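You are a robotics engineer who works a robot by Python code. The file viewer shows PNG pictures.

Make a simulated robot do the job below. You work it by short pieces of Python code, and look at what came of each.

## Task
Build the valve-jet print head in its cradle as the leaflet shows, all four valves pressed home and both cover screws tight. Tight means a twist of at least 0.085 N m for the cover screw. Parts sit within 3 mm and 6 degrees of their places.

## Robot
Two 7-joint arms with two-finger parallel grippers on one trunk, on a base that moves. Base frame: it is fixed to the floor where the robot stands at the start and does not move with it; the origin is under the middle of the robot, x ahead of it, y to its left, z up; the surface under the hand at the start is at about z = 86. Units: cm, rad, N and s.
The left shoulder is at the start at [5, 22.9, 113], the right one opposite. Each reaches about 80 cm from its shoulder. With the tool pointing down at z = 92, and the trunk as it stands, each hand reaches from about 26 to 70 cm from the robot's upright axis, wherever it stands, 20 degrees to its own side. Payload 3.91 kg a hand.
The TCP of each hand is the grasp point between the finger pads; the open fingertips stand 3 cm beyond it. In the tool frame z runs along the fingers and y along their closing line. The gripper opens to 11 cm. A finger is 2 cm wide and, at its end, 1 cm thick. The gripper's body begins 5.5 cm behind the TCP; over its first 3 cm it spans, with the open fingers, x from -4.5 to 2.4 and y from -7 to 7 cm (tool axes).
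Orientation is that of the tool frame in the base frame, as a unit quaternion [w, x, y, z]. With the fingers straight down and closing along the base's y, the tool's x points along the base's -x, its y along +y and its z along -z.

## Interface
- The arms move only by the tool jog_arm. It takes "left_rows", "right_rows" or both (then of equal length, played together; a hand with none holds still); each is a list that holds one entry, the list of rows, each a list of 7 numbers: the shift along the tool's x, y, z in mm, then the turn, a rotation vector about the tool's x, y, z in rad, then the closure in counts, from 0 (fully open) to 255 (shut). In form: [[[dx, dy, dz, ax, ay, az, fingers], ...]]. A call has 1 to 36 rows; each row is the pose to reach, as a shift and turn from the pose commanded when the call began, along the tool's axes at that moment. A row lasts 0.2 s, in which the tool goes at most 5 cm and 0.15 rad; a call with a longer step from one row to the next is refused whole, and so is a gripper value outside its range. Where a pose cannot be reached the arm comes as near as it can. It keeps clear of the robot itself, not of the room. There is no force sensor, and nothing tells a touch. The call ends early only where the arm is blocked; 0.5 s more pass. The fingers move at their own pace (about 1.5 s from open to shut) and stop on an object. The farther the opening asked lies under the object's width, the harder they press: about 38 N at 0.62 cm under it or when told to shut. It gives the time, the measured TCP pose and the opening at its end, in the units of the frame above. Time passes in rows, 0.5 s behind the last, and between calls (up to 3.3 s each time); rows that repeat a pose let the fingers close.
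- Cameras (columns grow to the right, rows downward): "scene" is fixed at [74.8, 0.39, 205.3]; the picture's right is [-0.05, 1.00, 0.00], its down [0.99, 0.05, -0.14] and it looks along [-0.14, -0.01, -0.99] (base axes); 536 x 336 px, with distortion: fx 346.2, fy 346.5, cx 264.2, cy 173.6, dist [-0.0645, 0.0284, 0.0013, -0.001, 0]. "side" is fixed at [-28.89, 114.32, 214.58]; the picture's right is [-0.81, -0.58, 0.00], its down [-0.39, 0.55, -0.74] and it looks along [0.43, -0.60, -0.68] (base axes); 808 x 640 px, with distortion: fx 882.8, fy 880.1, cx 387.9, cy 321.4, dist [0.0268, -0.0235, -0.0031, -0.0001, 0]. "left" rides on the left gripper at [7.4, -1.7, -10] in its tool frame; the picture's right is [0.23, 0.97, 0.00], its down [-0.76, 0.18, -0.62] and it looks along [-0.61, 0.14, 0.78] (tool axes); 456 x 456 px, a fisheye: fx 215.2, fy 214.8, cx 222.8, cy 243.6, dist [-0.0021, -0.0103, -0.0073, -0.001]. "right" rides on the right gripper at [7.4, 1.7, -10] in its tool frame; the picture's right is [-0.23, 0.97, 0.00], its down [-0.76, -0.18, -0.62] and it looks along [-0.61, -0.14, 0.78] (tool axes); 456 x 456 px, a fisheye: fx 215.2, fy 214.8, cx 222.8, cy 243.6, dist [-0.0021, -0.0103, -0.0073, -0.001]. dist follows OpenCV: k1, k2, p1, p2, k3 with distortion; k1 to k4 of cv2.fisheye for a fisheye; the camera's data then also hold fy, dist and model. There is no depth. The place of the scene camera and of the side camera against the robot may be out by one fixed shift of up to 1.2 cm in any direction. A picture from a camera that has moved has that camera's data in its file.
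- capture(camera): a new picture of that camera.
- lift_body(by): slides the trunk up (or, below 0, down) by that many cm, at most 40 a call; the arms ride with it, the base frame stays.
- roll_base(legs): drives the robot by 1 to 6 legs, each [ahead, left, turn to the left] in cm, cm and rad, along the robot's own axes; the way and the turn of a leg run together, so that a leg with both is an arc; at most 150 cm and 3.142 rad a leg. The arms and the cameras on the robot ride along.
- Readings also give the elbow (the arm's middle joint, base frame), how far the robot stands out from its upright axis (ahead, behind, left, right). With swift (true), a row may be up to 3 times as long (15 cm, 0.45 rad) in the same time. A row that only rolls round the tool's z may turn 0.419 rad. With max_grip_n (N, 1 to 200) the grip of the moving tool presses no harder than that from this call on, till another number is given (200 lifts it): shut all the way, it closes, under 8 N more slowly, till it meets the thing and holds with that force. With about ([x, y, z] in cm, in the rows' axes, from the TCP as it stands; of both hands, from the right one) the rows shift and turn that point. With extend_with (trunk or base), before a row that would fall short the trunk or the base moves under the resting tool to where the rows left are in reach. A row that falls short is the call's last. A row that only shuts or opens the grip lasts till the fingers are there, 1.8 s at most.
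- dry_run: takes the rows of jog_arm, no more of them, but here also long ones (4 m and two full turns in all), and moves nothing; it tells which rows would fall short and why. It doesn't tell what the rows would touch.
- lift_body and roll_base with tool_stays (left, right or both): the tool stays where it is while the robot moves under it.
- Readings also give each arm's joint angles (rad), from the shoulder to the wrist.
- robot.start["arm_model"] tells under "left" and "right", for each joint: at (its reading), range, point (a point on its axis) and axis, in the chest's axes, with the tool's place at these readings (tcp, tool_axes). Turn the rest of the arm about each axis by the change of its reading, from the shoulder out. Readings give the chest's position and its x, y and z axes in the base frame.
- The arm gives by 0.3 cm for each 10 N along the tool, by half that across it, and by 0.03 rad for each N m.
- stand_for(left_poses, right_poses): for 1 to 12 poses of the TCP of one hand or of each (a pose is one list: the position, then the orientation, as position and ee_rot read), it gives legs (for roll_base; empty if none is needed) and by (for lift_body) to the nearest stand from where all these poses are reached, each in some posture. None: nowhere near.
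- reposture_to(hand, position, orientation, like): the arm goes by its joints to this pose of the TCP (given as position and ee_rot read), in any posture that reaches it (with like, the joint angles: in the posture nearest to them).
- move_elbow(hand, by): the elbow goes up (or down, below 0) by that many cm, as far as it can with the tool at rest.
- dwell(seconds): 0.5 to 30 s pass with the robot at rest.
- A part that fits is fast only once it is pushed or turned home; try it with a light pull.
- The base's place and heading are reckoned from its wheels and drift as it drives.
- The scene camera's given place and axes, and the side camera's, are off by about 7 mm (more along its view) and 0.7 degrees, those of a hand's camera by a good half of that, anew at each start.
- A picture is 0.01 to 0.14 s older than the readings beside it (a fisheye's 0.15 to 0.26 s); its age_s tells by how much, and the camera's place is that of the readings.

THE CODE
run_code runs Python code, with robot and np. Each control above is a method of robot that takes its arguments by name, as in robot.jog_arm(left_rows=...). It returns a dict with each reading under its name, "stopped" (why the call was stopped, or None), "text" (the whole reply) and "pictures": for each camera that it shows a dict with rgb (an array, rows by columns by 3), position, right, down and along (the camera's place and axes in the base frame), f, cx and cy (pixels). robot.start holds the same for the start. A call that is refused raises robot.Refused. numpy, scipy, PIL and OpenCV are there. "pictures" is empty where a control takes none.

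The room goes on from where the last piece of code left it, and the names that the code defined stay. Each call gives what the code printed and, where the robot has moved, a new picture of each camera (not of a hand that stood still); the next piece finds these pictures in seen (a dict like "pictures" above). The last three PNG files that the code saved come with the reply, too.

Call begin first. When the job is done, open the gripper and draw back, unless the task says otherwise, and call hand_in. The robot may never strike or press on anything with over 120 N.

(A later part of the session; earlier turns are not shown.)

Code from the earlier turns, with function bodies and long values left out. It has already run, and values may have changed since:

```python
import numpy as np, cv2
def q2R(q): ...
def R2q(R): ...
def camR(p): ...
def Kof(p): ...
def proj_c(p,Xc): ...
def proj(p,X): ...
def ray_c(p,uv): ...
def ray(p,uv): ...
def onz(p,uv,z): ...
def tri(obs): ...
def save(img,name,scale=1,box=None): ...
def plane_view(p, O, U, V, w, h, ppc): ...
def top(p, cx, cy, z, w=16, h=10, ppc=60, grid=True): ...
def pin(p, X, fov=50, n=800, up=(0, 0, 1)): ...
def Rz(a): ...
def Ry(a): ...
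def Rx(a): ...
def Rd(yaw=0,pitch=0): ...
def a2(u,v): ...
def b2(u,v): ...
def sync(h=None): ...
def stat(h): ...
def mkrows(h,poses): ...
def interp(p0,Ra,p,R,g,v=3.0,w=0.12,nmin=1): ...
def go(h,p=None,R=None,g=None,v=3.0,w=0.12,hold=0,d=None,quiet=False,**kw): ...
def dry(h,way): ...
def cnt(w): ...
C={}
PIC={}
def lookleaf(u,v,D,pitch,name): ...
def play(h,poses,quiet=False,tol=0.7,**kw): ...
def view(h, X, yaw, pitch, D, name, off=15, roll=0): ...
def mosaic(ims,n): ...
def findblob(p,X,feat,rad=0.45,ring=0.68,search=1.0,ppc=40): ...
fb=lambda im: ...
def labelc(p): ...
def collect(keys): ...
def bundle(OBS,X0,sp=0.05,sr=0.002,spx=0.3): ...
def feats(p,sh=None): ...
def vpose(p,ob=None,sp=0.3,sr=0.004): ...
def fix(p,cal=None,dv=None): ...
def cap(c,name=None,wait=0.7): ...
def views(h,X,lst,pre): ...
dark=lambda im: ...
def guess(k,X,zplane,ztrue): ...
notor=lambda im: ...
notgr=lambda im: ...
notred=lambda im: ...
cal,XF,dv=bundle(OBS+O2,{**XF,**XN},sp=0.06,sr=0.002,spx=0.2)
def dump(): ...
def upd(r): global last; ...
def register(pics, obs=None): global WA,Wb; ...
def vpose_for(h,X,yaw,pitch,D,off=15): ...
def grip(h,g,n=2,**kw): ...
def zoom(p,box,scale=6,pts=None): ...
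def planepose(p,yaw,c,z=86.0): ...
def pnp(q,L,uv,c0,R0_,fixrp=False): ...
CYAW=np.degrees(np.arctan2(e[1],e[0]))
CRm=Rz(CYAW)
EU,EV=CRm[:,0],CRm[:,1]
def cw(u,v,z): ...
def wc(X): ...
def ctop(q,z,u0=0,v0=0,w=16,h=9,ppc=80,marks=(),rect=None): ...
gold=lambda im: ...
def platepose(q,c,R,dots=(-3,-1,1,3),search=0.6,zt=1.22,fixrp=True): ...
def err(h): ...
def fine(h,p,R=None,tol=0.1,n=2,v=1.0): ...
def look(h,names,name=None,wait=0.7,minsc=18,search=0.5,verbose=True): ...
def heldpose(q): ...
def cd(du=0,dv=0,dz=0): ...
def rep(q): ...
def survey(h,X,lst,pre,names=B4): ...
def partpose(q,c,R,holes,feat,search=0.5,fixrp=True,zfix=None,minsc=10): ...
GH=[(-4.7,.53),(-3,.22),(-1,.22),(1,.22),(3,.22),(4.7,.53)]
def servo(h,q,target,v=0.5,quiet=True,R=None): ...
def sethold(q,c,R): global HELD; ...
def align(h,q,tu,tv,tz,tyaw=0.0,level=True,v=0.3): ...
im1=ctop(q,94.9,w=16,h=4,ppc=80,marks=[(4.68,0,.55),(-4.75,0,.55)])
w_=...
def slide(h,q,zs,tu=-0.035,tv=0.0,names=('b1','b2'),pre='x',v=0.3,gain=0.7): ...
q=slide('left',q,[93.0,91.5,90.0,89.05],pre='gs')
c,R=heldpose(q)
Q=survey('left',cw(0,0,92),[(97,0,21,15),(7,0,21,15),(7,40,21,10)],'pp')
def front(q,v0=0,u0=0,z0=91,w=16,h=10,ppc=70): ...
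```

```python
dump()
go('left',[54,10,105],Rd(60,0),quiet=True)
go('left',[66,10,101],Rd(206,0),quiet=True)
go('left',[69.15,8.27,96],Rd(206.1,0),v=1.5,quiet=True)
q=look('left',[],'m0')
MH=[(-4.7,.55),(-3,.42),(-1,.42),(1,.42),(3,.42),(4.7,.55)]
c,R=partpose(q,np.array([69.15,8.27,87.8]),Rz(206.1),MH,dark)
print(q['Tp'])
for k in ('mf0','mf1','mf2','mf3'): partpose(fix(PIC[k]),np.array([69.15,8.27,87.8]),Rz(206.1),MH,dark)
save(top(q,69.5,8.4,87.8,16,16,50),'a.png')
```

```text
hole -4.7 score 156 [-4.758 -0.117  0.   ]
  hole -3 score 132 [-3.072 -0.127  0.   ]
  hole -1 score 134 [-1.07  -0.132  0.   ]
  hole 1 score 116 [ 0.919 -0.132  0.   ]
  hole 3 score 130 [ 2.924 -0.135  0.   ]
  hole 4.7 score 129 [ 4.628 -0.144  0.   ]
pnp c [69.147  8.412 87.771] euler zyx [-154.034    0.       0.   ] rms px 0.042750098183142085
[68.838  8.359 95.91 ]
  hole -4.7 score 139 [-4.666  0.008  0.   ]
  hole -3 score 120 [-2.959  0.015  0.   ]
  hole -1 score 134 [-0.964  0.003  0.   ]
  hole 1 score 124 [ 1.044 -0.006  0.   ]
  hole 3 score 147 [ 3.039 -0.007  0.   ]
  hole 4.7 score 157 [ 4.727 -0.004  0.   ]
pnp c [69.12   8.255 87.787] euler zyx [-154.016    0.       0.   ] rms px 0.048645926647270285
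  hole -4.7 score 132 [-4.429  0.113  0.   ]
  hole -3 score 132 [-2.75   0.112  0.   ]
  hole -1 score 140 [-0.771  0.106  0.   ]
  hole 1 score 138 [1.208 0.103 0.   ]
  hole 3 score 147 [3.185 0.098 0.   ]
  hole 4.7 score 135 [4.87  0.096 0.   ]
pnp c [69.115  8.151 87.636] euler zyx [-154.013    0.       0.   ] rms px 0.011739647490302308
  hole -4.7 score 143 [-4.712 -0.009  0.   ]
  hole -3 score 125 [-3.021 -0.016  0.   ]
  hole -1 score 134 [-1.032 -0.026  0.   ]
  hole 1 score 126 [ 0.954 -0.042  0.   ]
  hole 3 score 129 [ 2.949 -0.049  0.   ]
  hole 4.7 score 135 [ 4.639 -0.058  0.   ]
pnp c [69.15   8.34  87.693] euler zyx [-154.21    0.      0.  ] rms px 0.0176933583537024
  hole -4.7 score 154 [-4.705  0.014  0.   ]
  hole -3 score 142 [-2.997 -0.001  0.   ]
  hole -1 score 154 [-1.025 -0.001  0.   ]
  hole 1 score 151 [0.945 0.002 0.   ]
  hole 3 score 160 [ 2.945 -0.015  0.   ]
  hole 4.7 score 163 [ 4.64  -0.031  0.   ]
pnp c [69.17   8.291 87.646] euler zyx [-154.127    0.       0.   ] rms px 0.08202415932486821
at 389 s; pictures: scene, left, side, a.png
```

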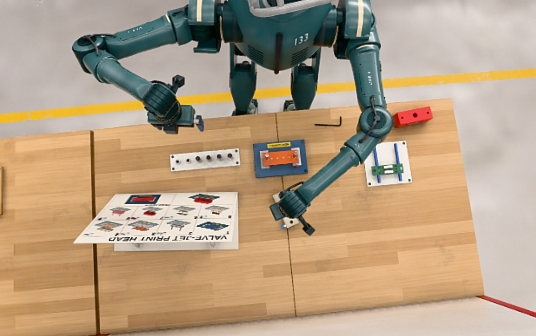

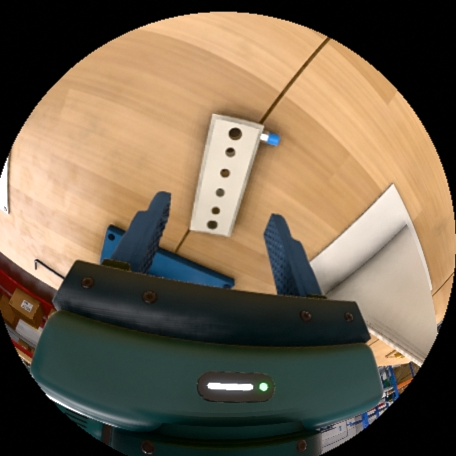

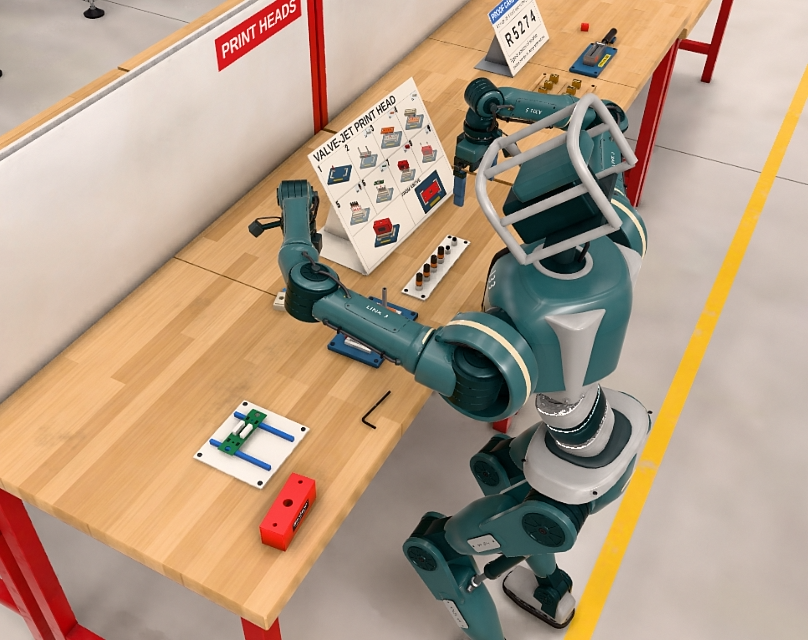

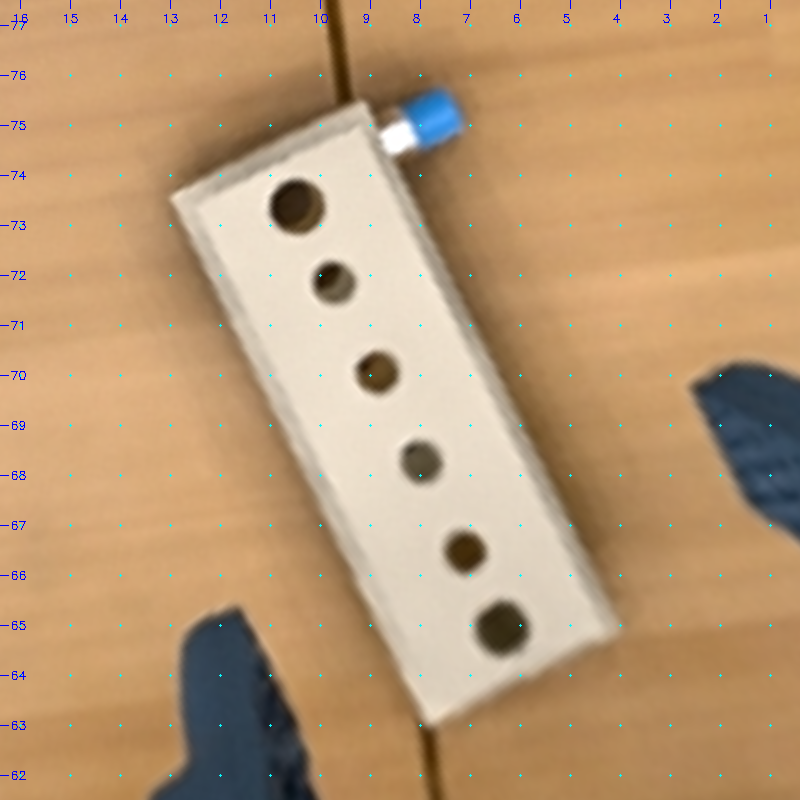

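```python
go('left',d=np.array([c[0],c[1],90.0])-q['Tp'],R=Rd(206.0,0),v=1.0,quiet=True)
q=look('left',[],'m1'); c,R=partpose(q,np.array([69.15,8.35,87.72]),Rz(206.0),MH,dark); print(q['Tp'])
go('left',d=np.array([c[0],c[1],c[2]+1.6])-q['Tp'],v=0.4,quiet=True)
grip('left',255,max_grip_n=30); upd(robot.dwell(seconds=1)); stat('left')
q=look('left',[],'m2'); c,R=partpose(q,q['Tp']+[0,0,-1.6],Rz(206.0),MH[:5],dark); print(q['Tp']); sethold(q,c,R)
go('left',d=[0,0,3],v=0.6)
q=look('left',[],'m3'); c,R=partpose(q,q['Tp']+[0,0,-1.6],Rz(206.0),MH[:5],dark); print(q['Tp']); sethold(q,c,R)
save(np.hstack([zoom(PIC[k],(160,100,320,300),3) for k in ('m2','m3')]),'a.png')
```

```text
hole -4.7 score 144 [-4.698  0.1    0.   ]
  hole -3 score 108 [-2.991  0.097  0.   ]
  hole -1 score 112 [-0.974  0.095  0.   ]
  hole 1 score 116 [1.039 0.093 0.   ]
  hole 3 score 141 [3.053 0.093 0.   ]
  hole 4.7 score 145 [4.767 0.085 0.   ]
pnp c [69.205  8.285 87.806] euler zyx [-154.071    0.       0.   ] rms px 0.02312680372314503
[69.248  8.328 90.06 ]
left t 393.8 meas [69.238  8.428 89.36 ] err [-0.177  0.148 -0.076] rot err deg [ 0.112  0.026 -0.031] gap 4.37 stop None
left t 394.8 meas [69.238  8.428 89.36 ] err [-0.177  0.148 -0.076] rot err deg [ 0.112  0.026 -0.031] gap 4.37 stop None
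  hole -4.7 score 137 [-4.647 -0.035  0.   ]
  hole -3 score 90 [-2.943 -0.04   0.   ]
  hole -1 score 88 [-0.92  -0.038  0.   ]
  hole 1 score 101 [ 1.086 -0.044  0.   ]
  hole 3 score 128 [ 3.108 -0.042  0.   ]
pnp c [69.19   8.461 87.842] euler zyx [-154.055    0.       0.   ] rms px 0.04416955941510746
[69.238  8.428 89.36 ]
held [-0.03  -0.048  1.519] [ 0.112 -0.026 -0.024]
left t 396.8 meas [69.248  8.358 92.17 ] err [-0.168  0.078 -0.266] rot err deg [ 0.     0.    -0.031] gap 4.37 stop None
  hole -4.7 score 122 [-4.646 -0.039  0.   ]
  hole -3 score 86 [-2.936 -0.038  0.   ]
  hole -1 score 84 [-0.917 -0.041  0.   ]
  hole 1 score 119 [ 1.086 -0.042  0.   ]
  hole 3 score 146 [ 3.106 -0.042  0.   ]
pnp c [69.195  8.389 90.607] euler zyx [-154.025    0.       0.   ] rms px 0.03355147109479616
[69.248  8.358 92.13 ]
held [-0.035 -0.048  1.523] [ 0.112 -0.026  0.006]
at 398 s; pictures: scene, left, side, a.png
```

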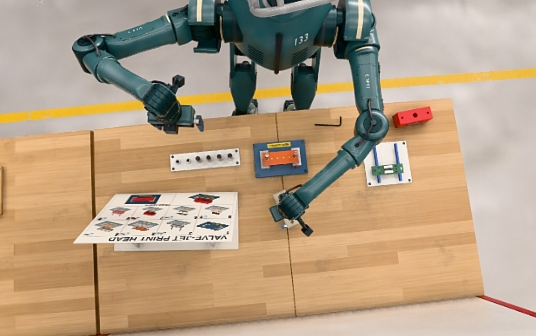

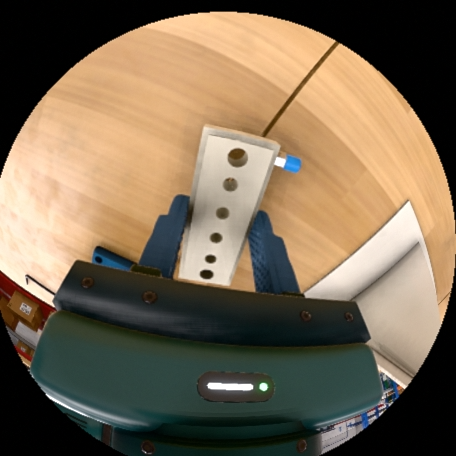

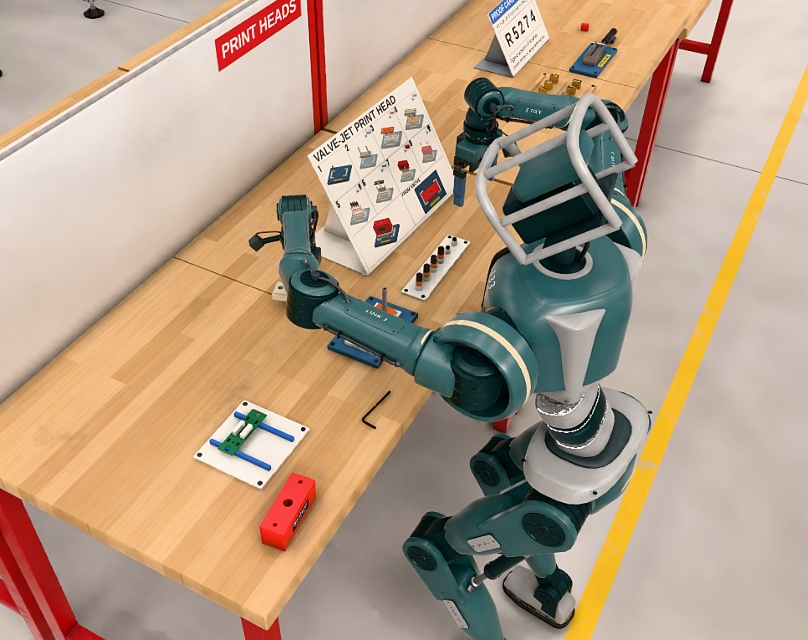

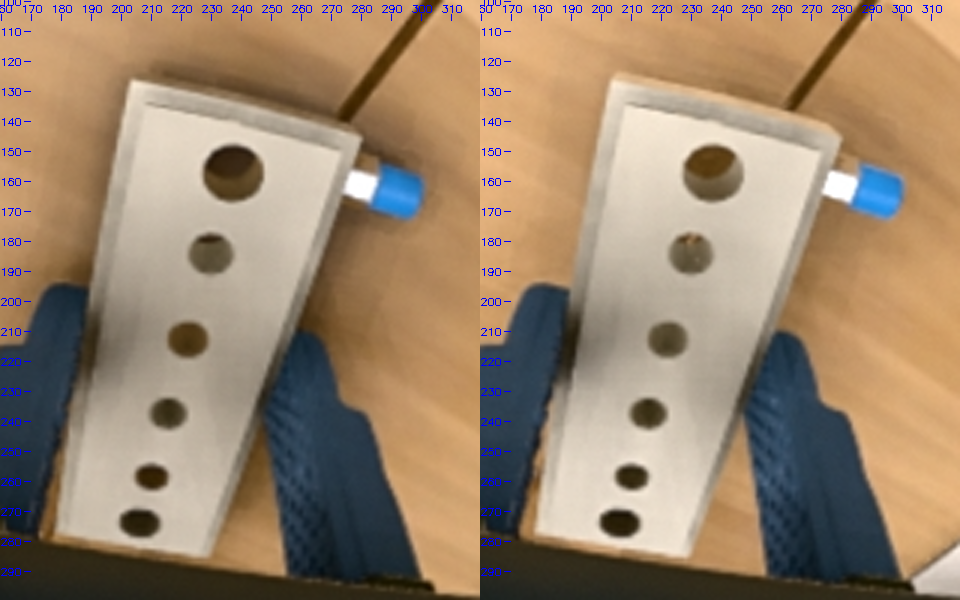

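```python
go('left',d=[0,0,9.5],v=2,quiet=True)
go('left',[64,10,102],Rd(CYAW+30,0),v=2,w=0.1,quiet=True)
go('left',cw(0,0,101.5),Rd(CYAW,0),v=2,w=0.08,quiet=True)
go('left',cw(-0.04,0,100),v=0.5,quiet=True)
q=look('left',['b1','b2'],'m4'); w_,e_=rep(q)
q=slide('left',q,[97.6,97.1,96.75],tu=-0.04,pre='ms',gain=0.8)
w_=wc(heldpose(q)[0])
save(np.vstack([ctop(q,w_[2],w=16,h=6,ppc=80,marks=[(4.66,0,.55),(-4.75,0,.55)]),ctop(q,94.63,w=16,h=6,ppc=80,marks=[(4.68,0,.5),(-4.75,0,.5)])]),'a.png')
```

```text
look ['b1', 'b2'] dv [ 0.013  0.098 -0.005] [ 0.036 -0.006 -0.045] res [ 0.   -0.07 -0.05  0.12]
held part in cradle frame [ 0.123  0.221 98.382] [ 0.319 -0.223  0.089]
held part in cradle frame [ 0.01   0.021 97.607] [ 0.283 -0.213  0.111]
   err [-0.218  0.085 -0.018] [0.162 0.01  0.358]
held part in cradle frame [-0.021 -0.019 97.135] [ 0.305 -0.224  0.09 ]
   err [-0.25   0.033 -0.01 ] [0.162 0.01  0.358]
held part in cradle frame [-0.006 -0.025 96.788] [ 0.283 -0.183  0.116]
   err [-0.176  0.16  -0.036] [0.162 0.01  0.358]
at 410 s; pictures: scene, left, side, a.png
```

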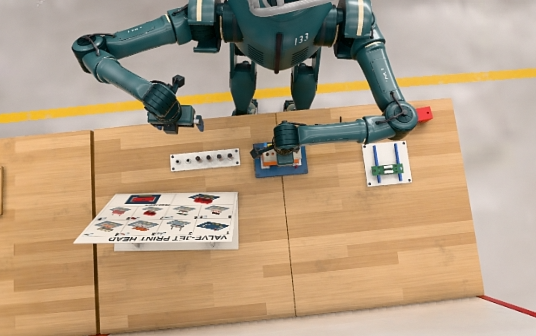

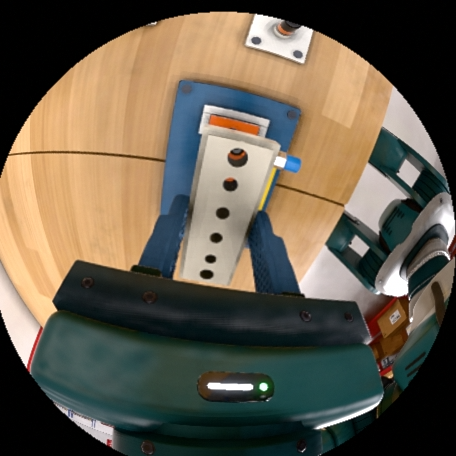

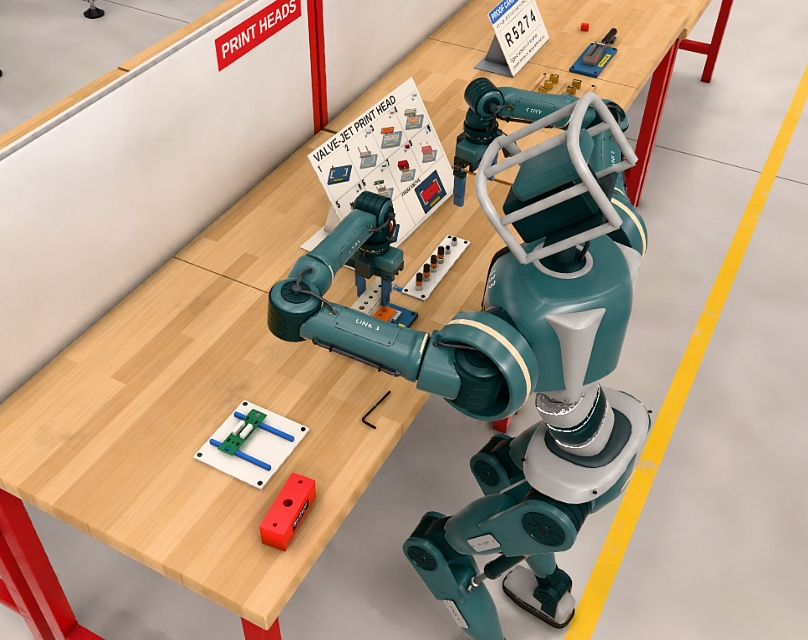

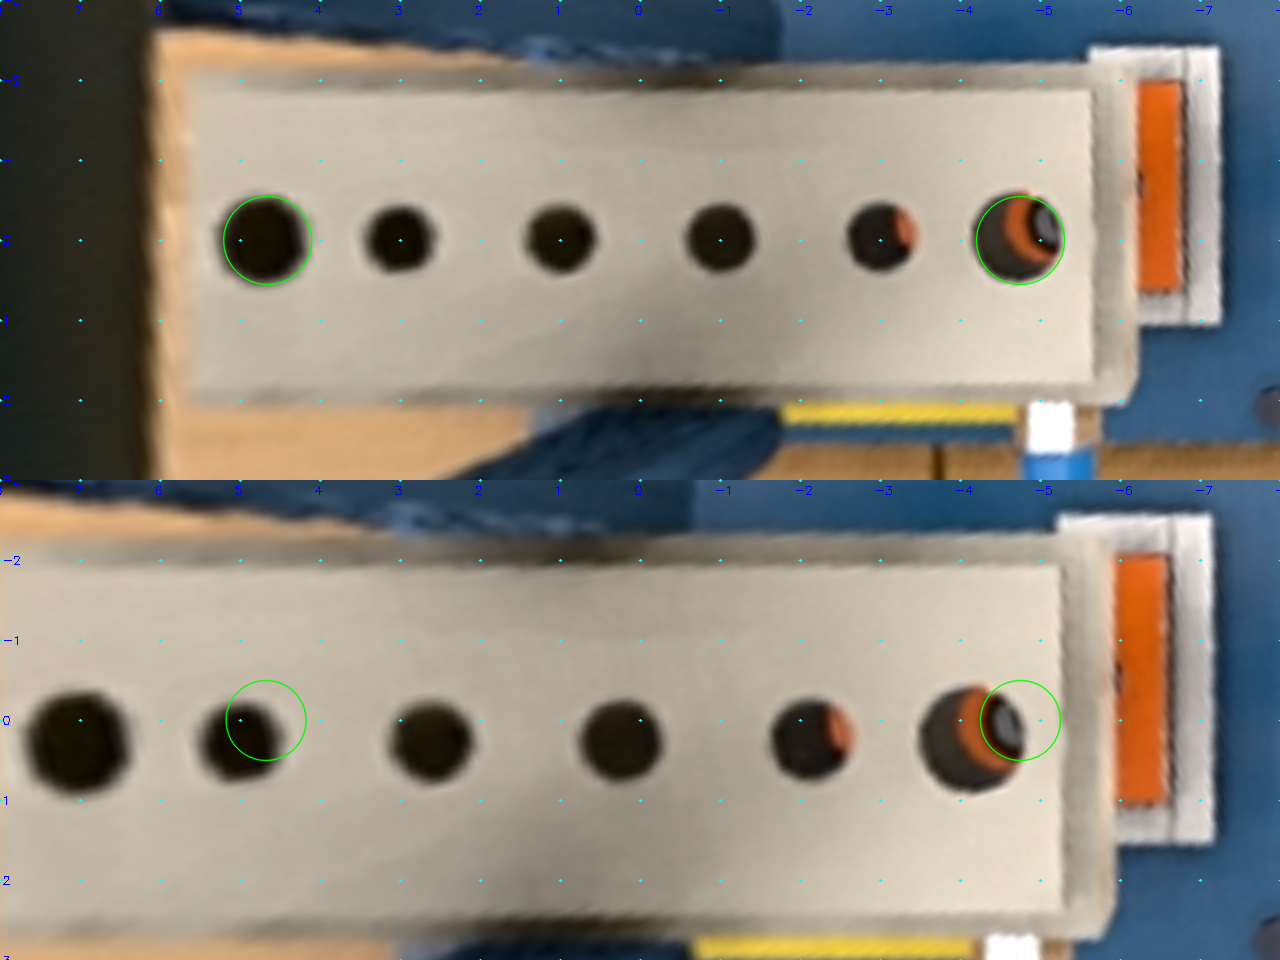

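```python
go('left',R=Rz(-0.28)@C['left'][1],quiet=True)
q=look('left',['b1','b2'],'m5'); w_,e_=rep(q)
q=slide('left',q,[96.55],tu=-0.04,pre='mt',gain=0.8,v=0.15)
w_=wc(heldpose(q)[0])
if abs(w_[0]+0.04)<0.045 and abs(w_[1])<0.045:
    q=slide('left',q,[96.05],tu=-0.04,pre='mu',gain=0.5,v=0.12)
c,R=heldpose(q); partpose(q,c,R,MH[1:],dark); w_=wc(c)
save(np.vstack([ctop(q,w_[2],w=16,h=6,ppc=80,marks=[(4.66,0,.55),(-4.75,0,.55)]),ctop(q,94.63,w=16,h=6,ppc=80,marks=[(4.68,0,.5),(-4.75,0,.5)])]),'a.png')
```

```text
look ['b1', 'b2'] dv [-0.055  0.047 -0.007] [ 0.016  0.018 -0.084] res [ 0.03 -0.11 -0.05  0.14]
held part in cradle frame [-0.113 -0.022 96.729] [-0.216 -0.206  0.117]
held part in cradle frame [-0.003 -0.038 96.572] [-0.224 -0.216  0.113]
   err [-0.131  0.124  0.093] [0.162 0.01  0.143]
held part in cradle frame [-0.023  0.058 96.125] [-0.214 -0.237  0.118]
   err [-0.185 -0.015  0.095] [0.162 0.01  0.143]
  hole -3 score 114 [-2.986  0.013 -0.   ]
  hole -1 score 114 [-1.002  0.005 -0.   ]
  hole 1 score 129 [0.995 0.005 0.   ]
  hole 3 score 135 [ 3.005  0.002 -0.   ]
  hole 4.7 score 139 [ 4.712  0.002 -0.   ]
pnp c [51.753  5.964 96.115] euler zyx [97.085 -0.237  0.118] rms px 0.0688229589552432
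at 414 s; pictures: scene, left, side, a.png
```

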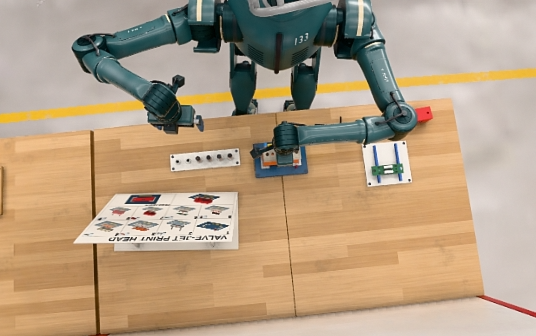

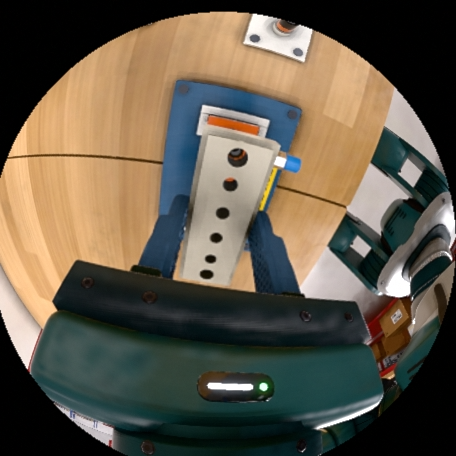

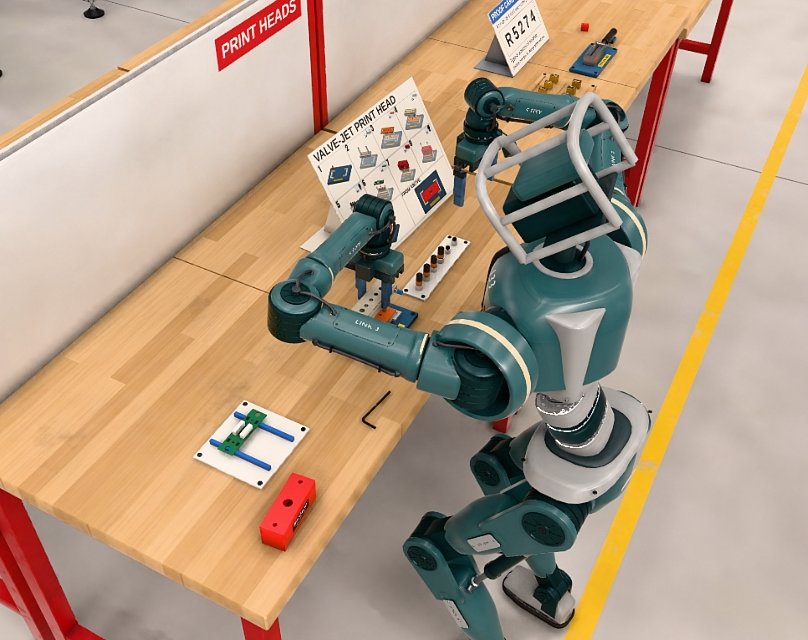

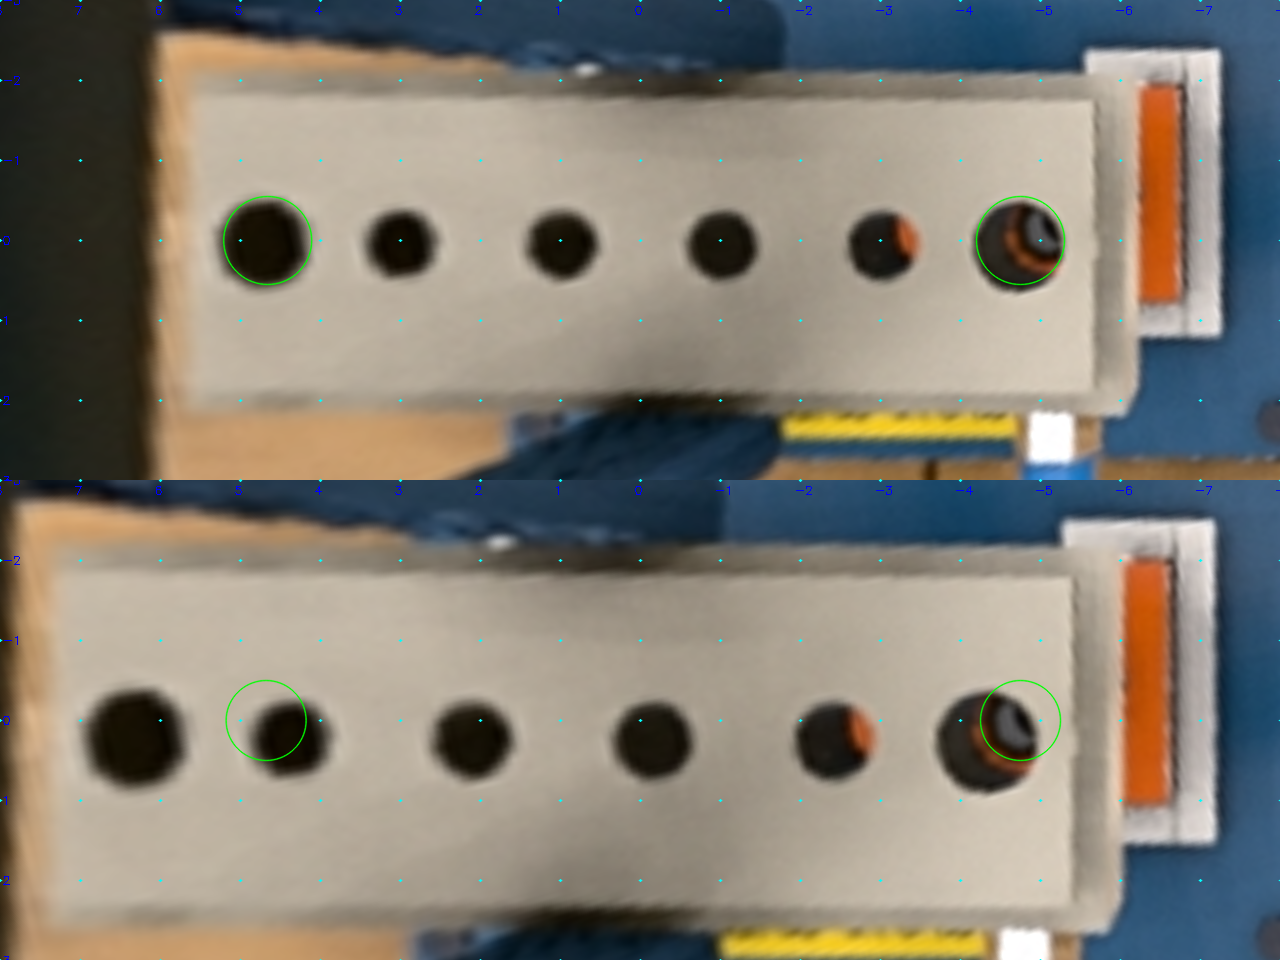

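```python
q=slide('left',q,[95.7,95.0,94.0,92.5,91.2],tu=-0.04,pre='mv',gain=0.5,v=0.25)
c,R=heldpose(q); partpose(q,c,R,MH[2:5],dark); w_=wc(c)
save(np.vstack([ctop(q,w_[2],w=16,h=6,ppc=80,marks=[(4.66,0,.55),(-4.75,0,.55)]),ctop(q,94.63,w=16,h=6,ppc=80,marks=[(4.68,0,.5),(-4.75,0,.5)])]),'a.png')
```

```text
held part in cradle frame [-0.024 -0.058 95.56 ] [-0.222 -0.234  0.106]
   err [-0.135 -0.    -0.05 ] [0.162 0.01  0.143]
held part in cradle frame [-0.043  0.006 94.986] [-0.231 -0.212  0.129]
   err [-0.097  0.111 -0.019] [0.162 0.01  0.143]
held part in cradle frame [-0.136  0.016 93.987] [-0.22  -0.225  0.128]
   err [-0.09  -0.12  -0.114] [0.162 0.01  0.143]
held part in cradle frame [ 0.001  0.047 92.558] [-0.241 -0.222  0.119]
   err [-0.151  0.091  0.063] [0.162 0.01  0.143]
held part in cradle frame [-0.013 -0.044 91.156] [-0.215 -0.232  0.093]
   err [-0.187  0.018  0.012] [0.162 0.01  0.143]
  hole -1 score 94 [-1.001  0.006 -0.   ]
  hole 1 score 110 [0.996 0.004 0.   ]
  hole 3 score 106 [ 3.004 -0.    -0.   ]
pnp c [51.86   5.967 91.167] euler zyx [97.089 -0.232  0.093] rms px 0.022396091997898836
at 424 s; pictures: scene, left, side, a.png
```

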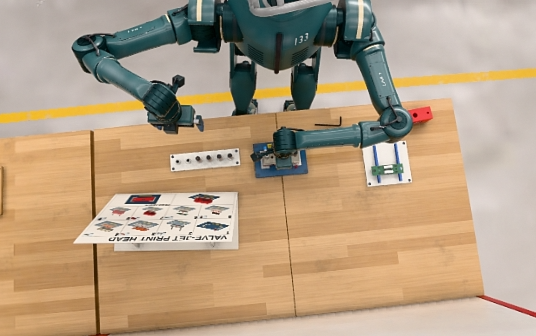

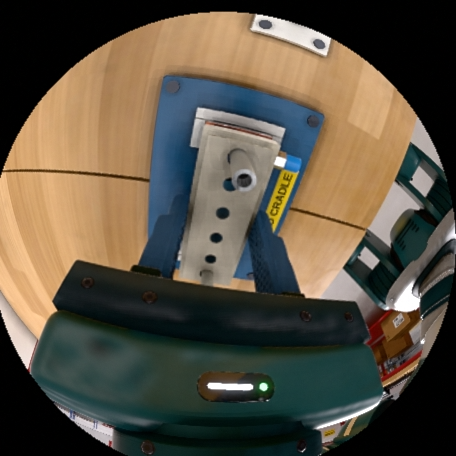

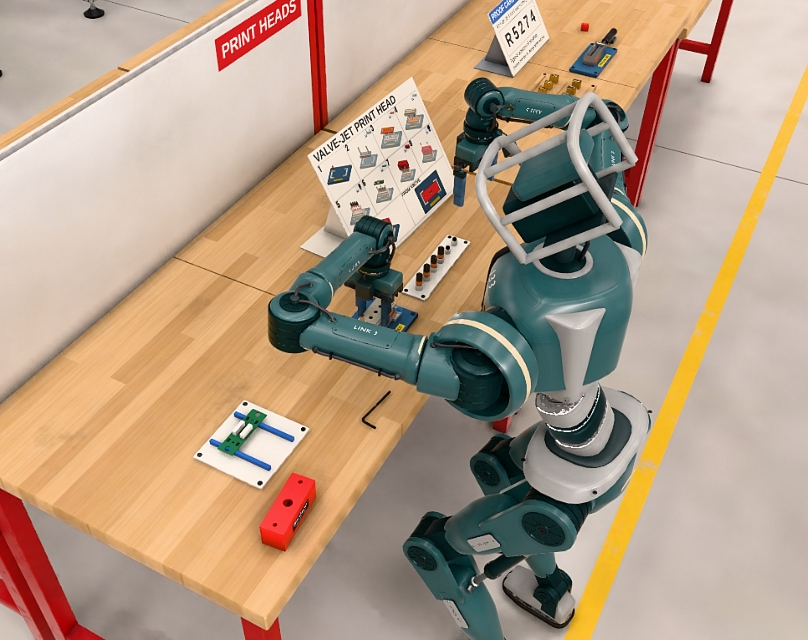

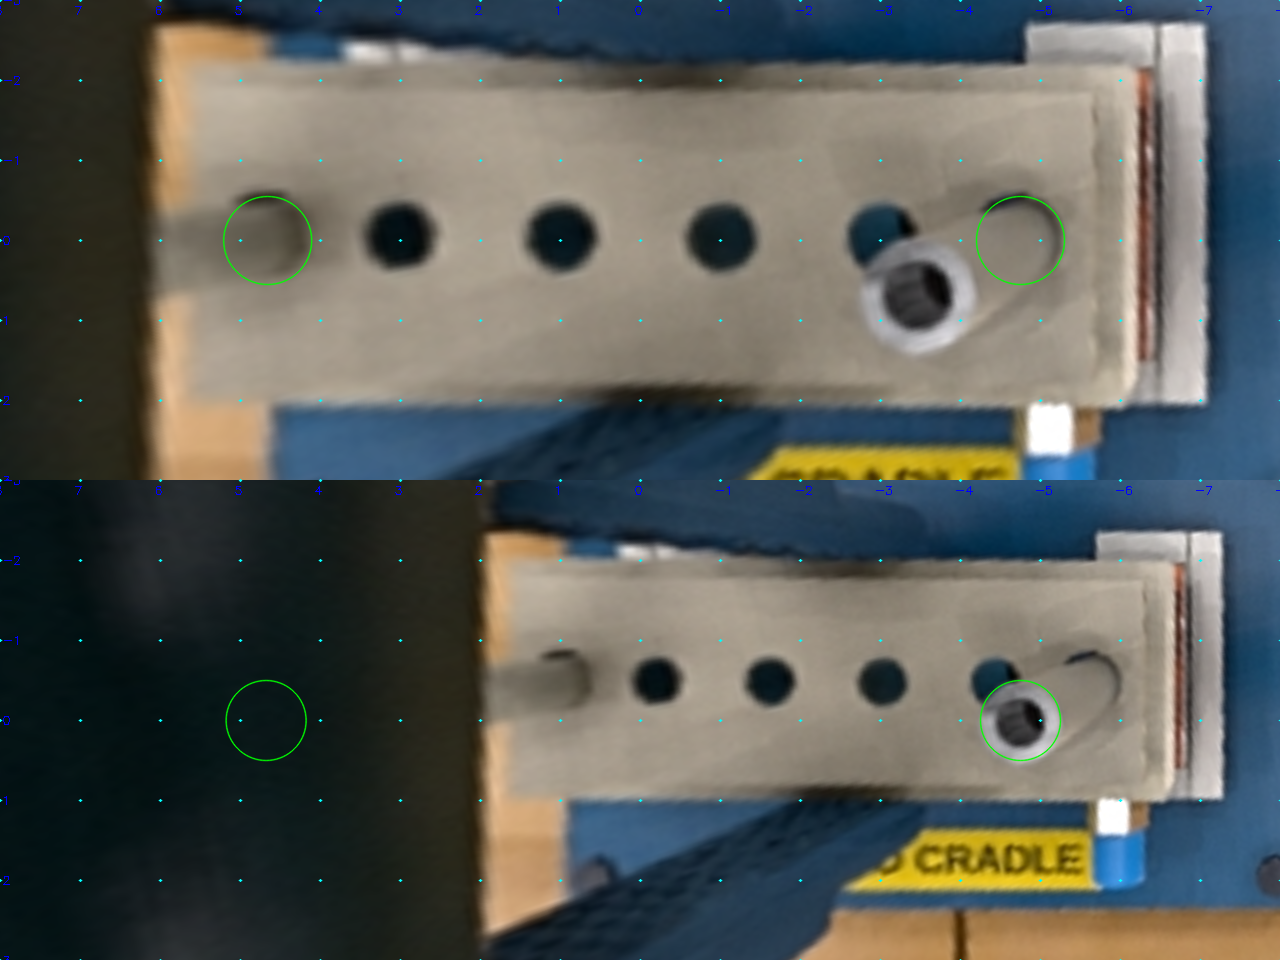

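```python
q=slide('left',q,[90.55,90.25],tu=-0.04,pre='mw',gain=0.5,v=0.15)
grip('left',cnt(7))
go('left',d=[0,0,9],v=1.5,quiet=True)
Q=survey('left',cw(0,0,92),[(97,0,21,15),(50,0,21,15),(7,0,21,15),(7,40,21,10)],'pm')
for q in Q: 
    c,R=partpose(q,cw(-0.03,0,90.44),CRm,MH[1:5],dark); print(wc(c))
save(np.vstack([ctop(Q[2],90.44,w=16,h=7,ppc=70,rect=(6,2.2),marks=[(u,0,.42) for u in (-3,-1,1,3)]),ctop(Q[2],94.63,w=16,h=3,ppc=70,marks=[(4.68,0,.5),(-4.75,0,.5)]),front(Q[3],2.2,z0=89.5,h=6)]),'a.png')
```

```text
held part in cradle frame [ 0.007  0.016 90.524] [-0.246 -0.24   0.116]
   err [-0.097  0.064  0.028] [0.162 0.01  0.143]
held part in cradle frame [ 0.017  0.014 90.357] [-0.256  0.019  0.019]
   err [-0.298  0.037  0.062] [-0.076 -0.086  0.067]
left t 428.2 meas [51.776  5.902 91.86 ] err [-0.228  0.107 -0.068] rot err deg [0.    0.    0.067] gap 6.97 stop None
look ['b1', 'b2', 'b3'] dv [0.067 0.015 0.044] [ 0.033 -0.022 -0.017] res [ 0.05 -0.11 -0.11  0.    0.    0.11]
look ['b0', 'b1', 'b2', 'b3'] dv [ 0.009 -0.103  0.017] [-0.013  0.009 -0.143] res [-0.03  0.07  0.07 -0.18 -0.02 -0.04 -0.09  0.11]
look ['b0', 'b1', 'b2', 'b3'] dv [0.029 0.058 0.049] [ 0.032 -0.037 -0.059] res [ 0.06  0.11  0.05  0.09  0.02 -0.21 -0.13  0.05]
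look ['b1', 'b2', 'b3'] dv [ 0.037  0.03  -0.04 ] [ 0.057 -0.051 -0.097] res [-0.05  0.1   0.11 -0.17 -0.1   0.08]
  hole -3 score 93 [-2.923  0.049  0.   ]
  hole -1 score 141 [-0.95  0.02  0.  ]
  hole 1 score 145 [1.06  0.005 0.   ]
  hole 3 score 133 [ 3.06  -0.004  0.   ]
pnp c [51.793  6.025 90.388] euler zyx [96.873  0.     0.   ] rms px 0.06550328245531747
[ 0.045  0.019 90.388]
  hole -3 score 110 [-2.937  0.045  0.   ]
  hole -1 score 138 [-0.952  0.026  0.   ]
  hole 1 score 138 [1.062 0.021 0.   ]
  hole 3 score 134 [3.062 0.002 0.   ]
pnp c [51.788  6.006 90.451] euler zyx [96.996  0.     0.   ] rms px 0.04648120100062957
[ 0.027  0.026 90.451]
  hole -3 score 108 [-2.934  0.041  0.   ]
  hole -1 score 113 [-0.933  0.04   0.   ]
  hole 1 score 124 [1.07  0.021 0.   ]
  hole 3 score 108 [3.066 0.012 0.   ]
pnp c [51.783  6.017 90.442] euler zyx [97.079  0.     0.   ] rms px 0.02504100860704392
[ 0.037  0.029 90.442]
  hole -3 score 133 [-2.929  0.092  0.   ]
  hole -1 score 146 [-0.931  0.096  0.   ]
  hole 1 score 141 [1.063 0.079 0.   ]
  hole 3 score 126 [3.063 0.073 0.   ]
pnp c [51.754  6.013 90.416] euler zyx [97.173  0.     0.   ] rms px 0.021859622392710897
[ 0.037  0.059 90.416]
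at 438 s; pictures: scene, left, side, a.png
```

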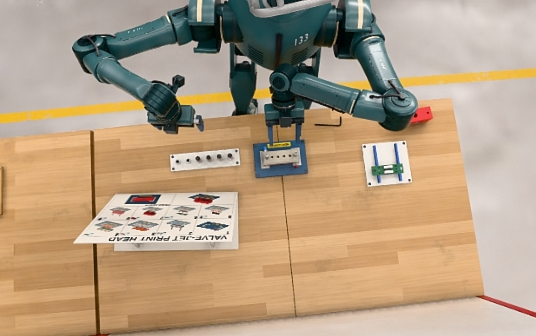

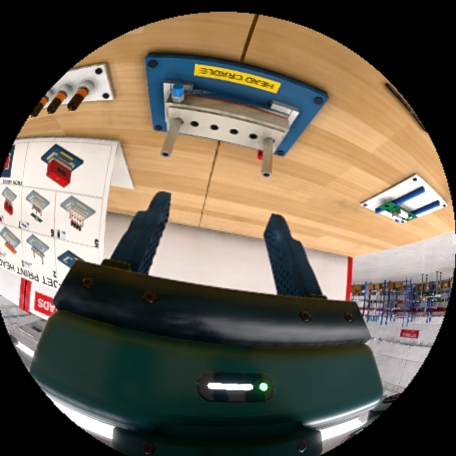

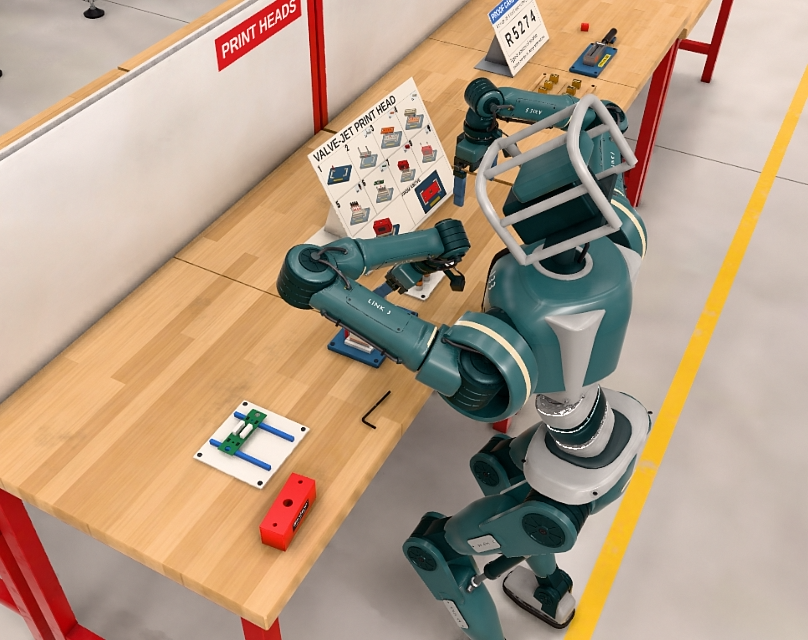

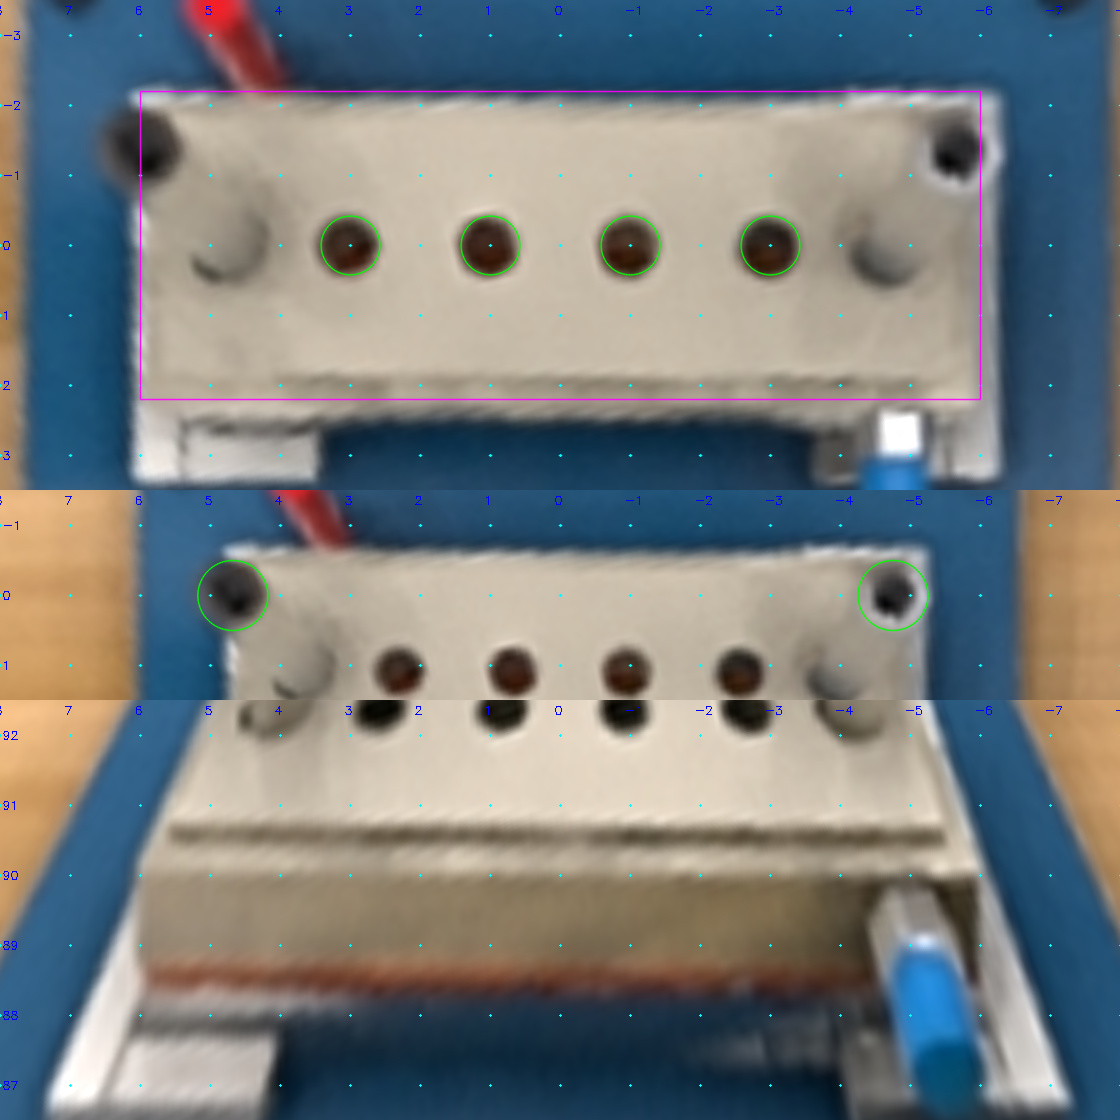

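```python
dump()
go('left',[50,15,106],Rd(20,0),quiet=True)
go('left',[52,32,106],Rd(98,0),quiet=True)
RO=np.mean([XF['r%d'%i] for i in range(4)],0); print(RO,wc(RO))
ru,rv,_=wc(RO)
save(np.vstack([front(fix(PIC['rk6']),rv,ru+5,89,18,7,75),front(fix(PIC['rk5']),rv,ru-5,89,18,7,75)]),'a.png')
save(np.vstack([ctop(fix(PIC[k]),90.6,ru+3,rv,18,4,75) for k in ('rk0','rk2','rk3','rk1')]),'b.png')
```

```text
[ 53.146 -20.04   86.606] [-25.978   2.027  86.606]
at 443 s; pictures: scene, left, side, a.png, b.png
```

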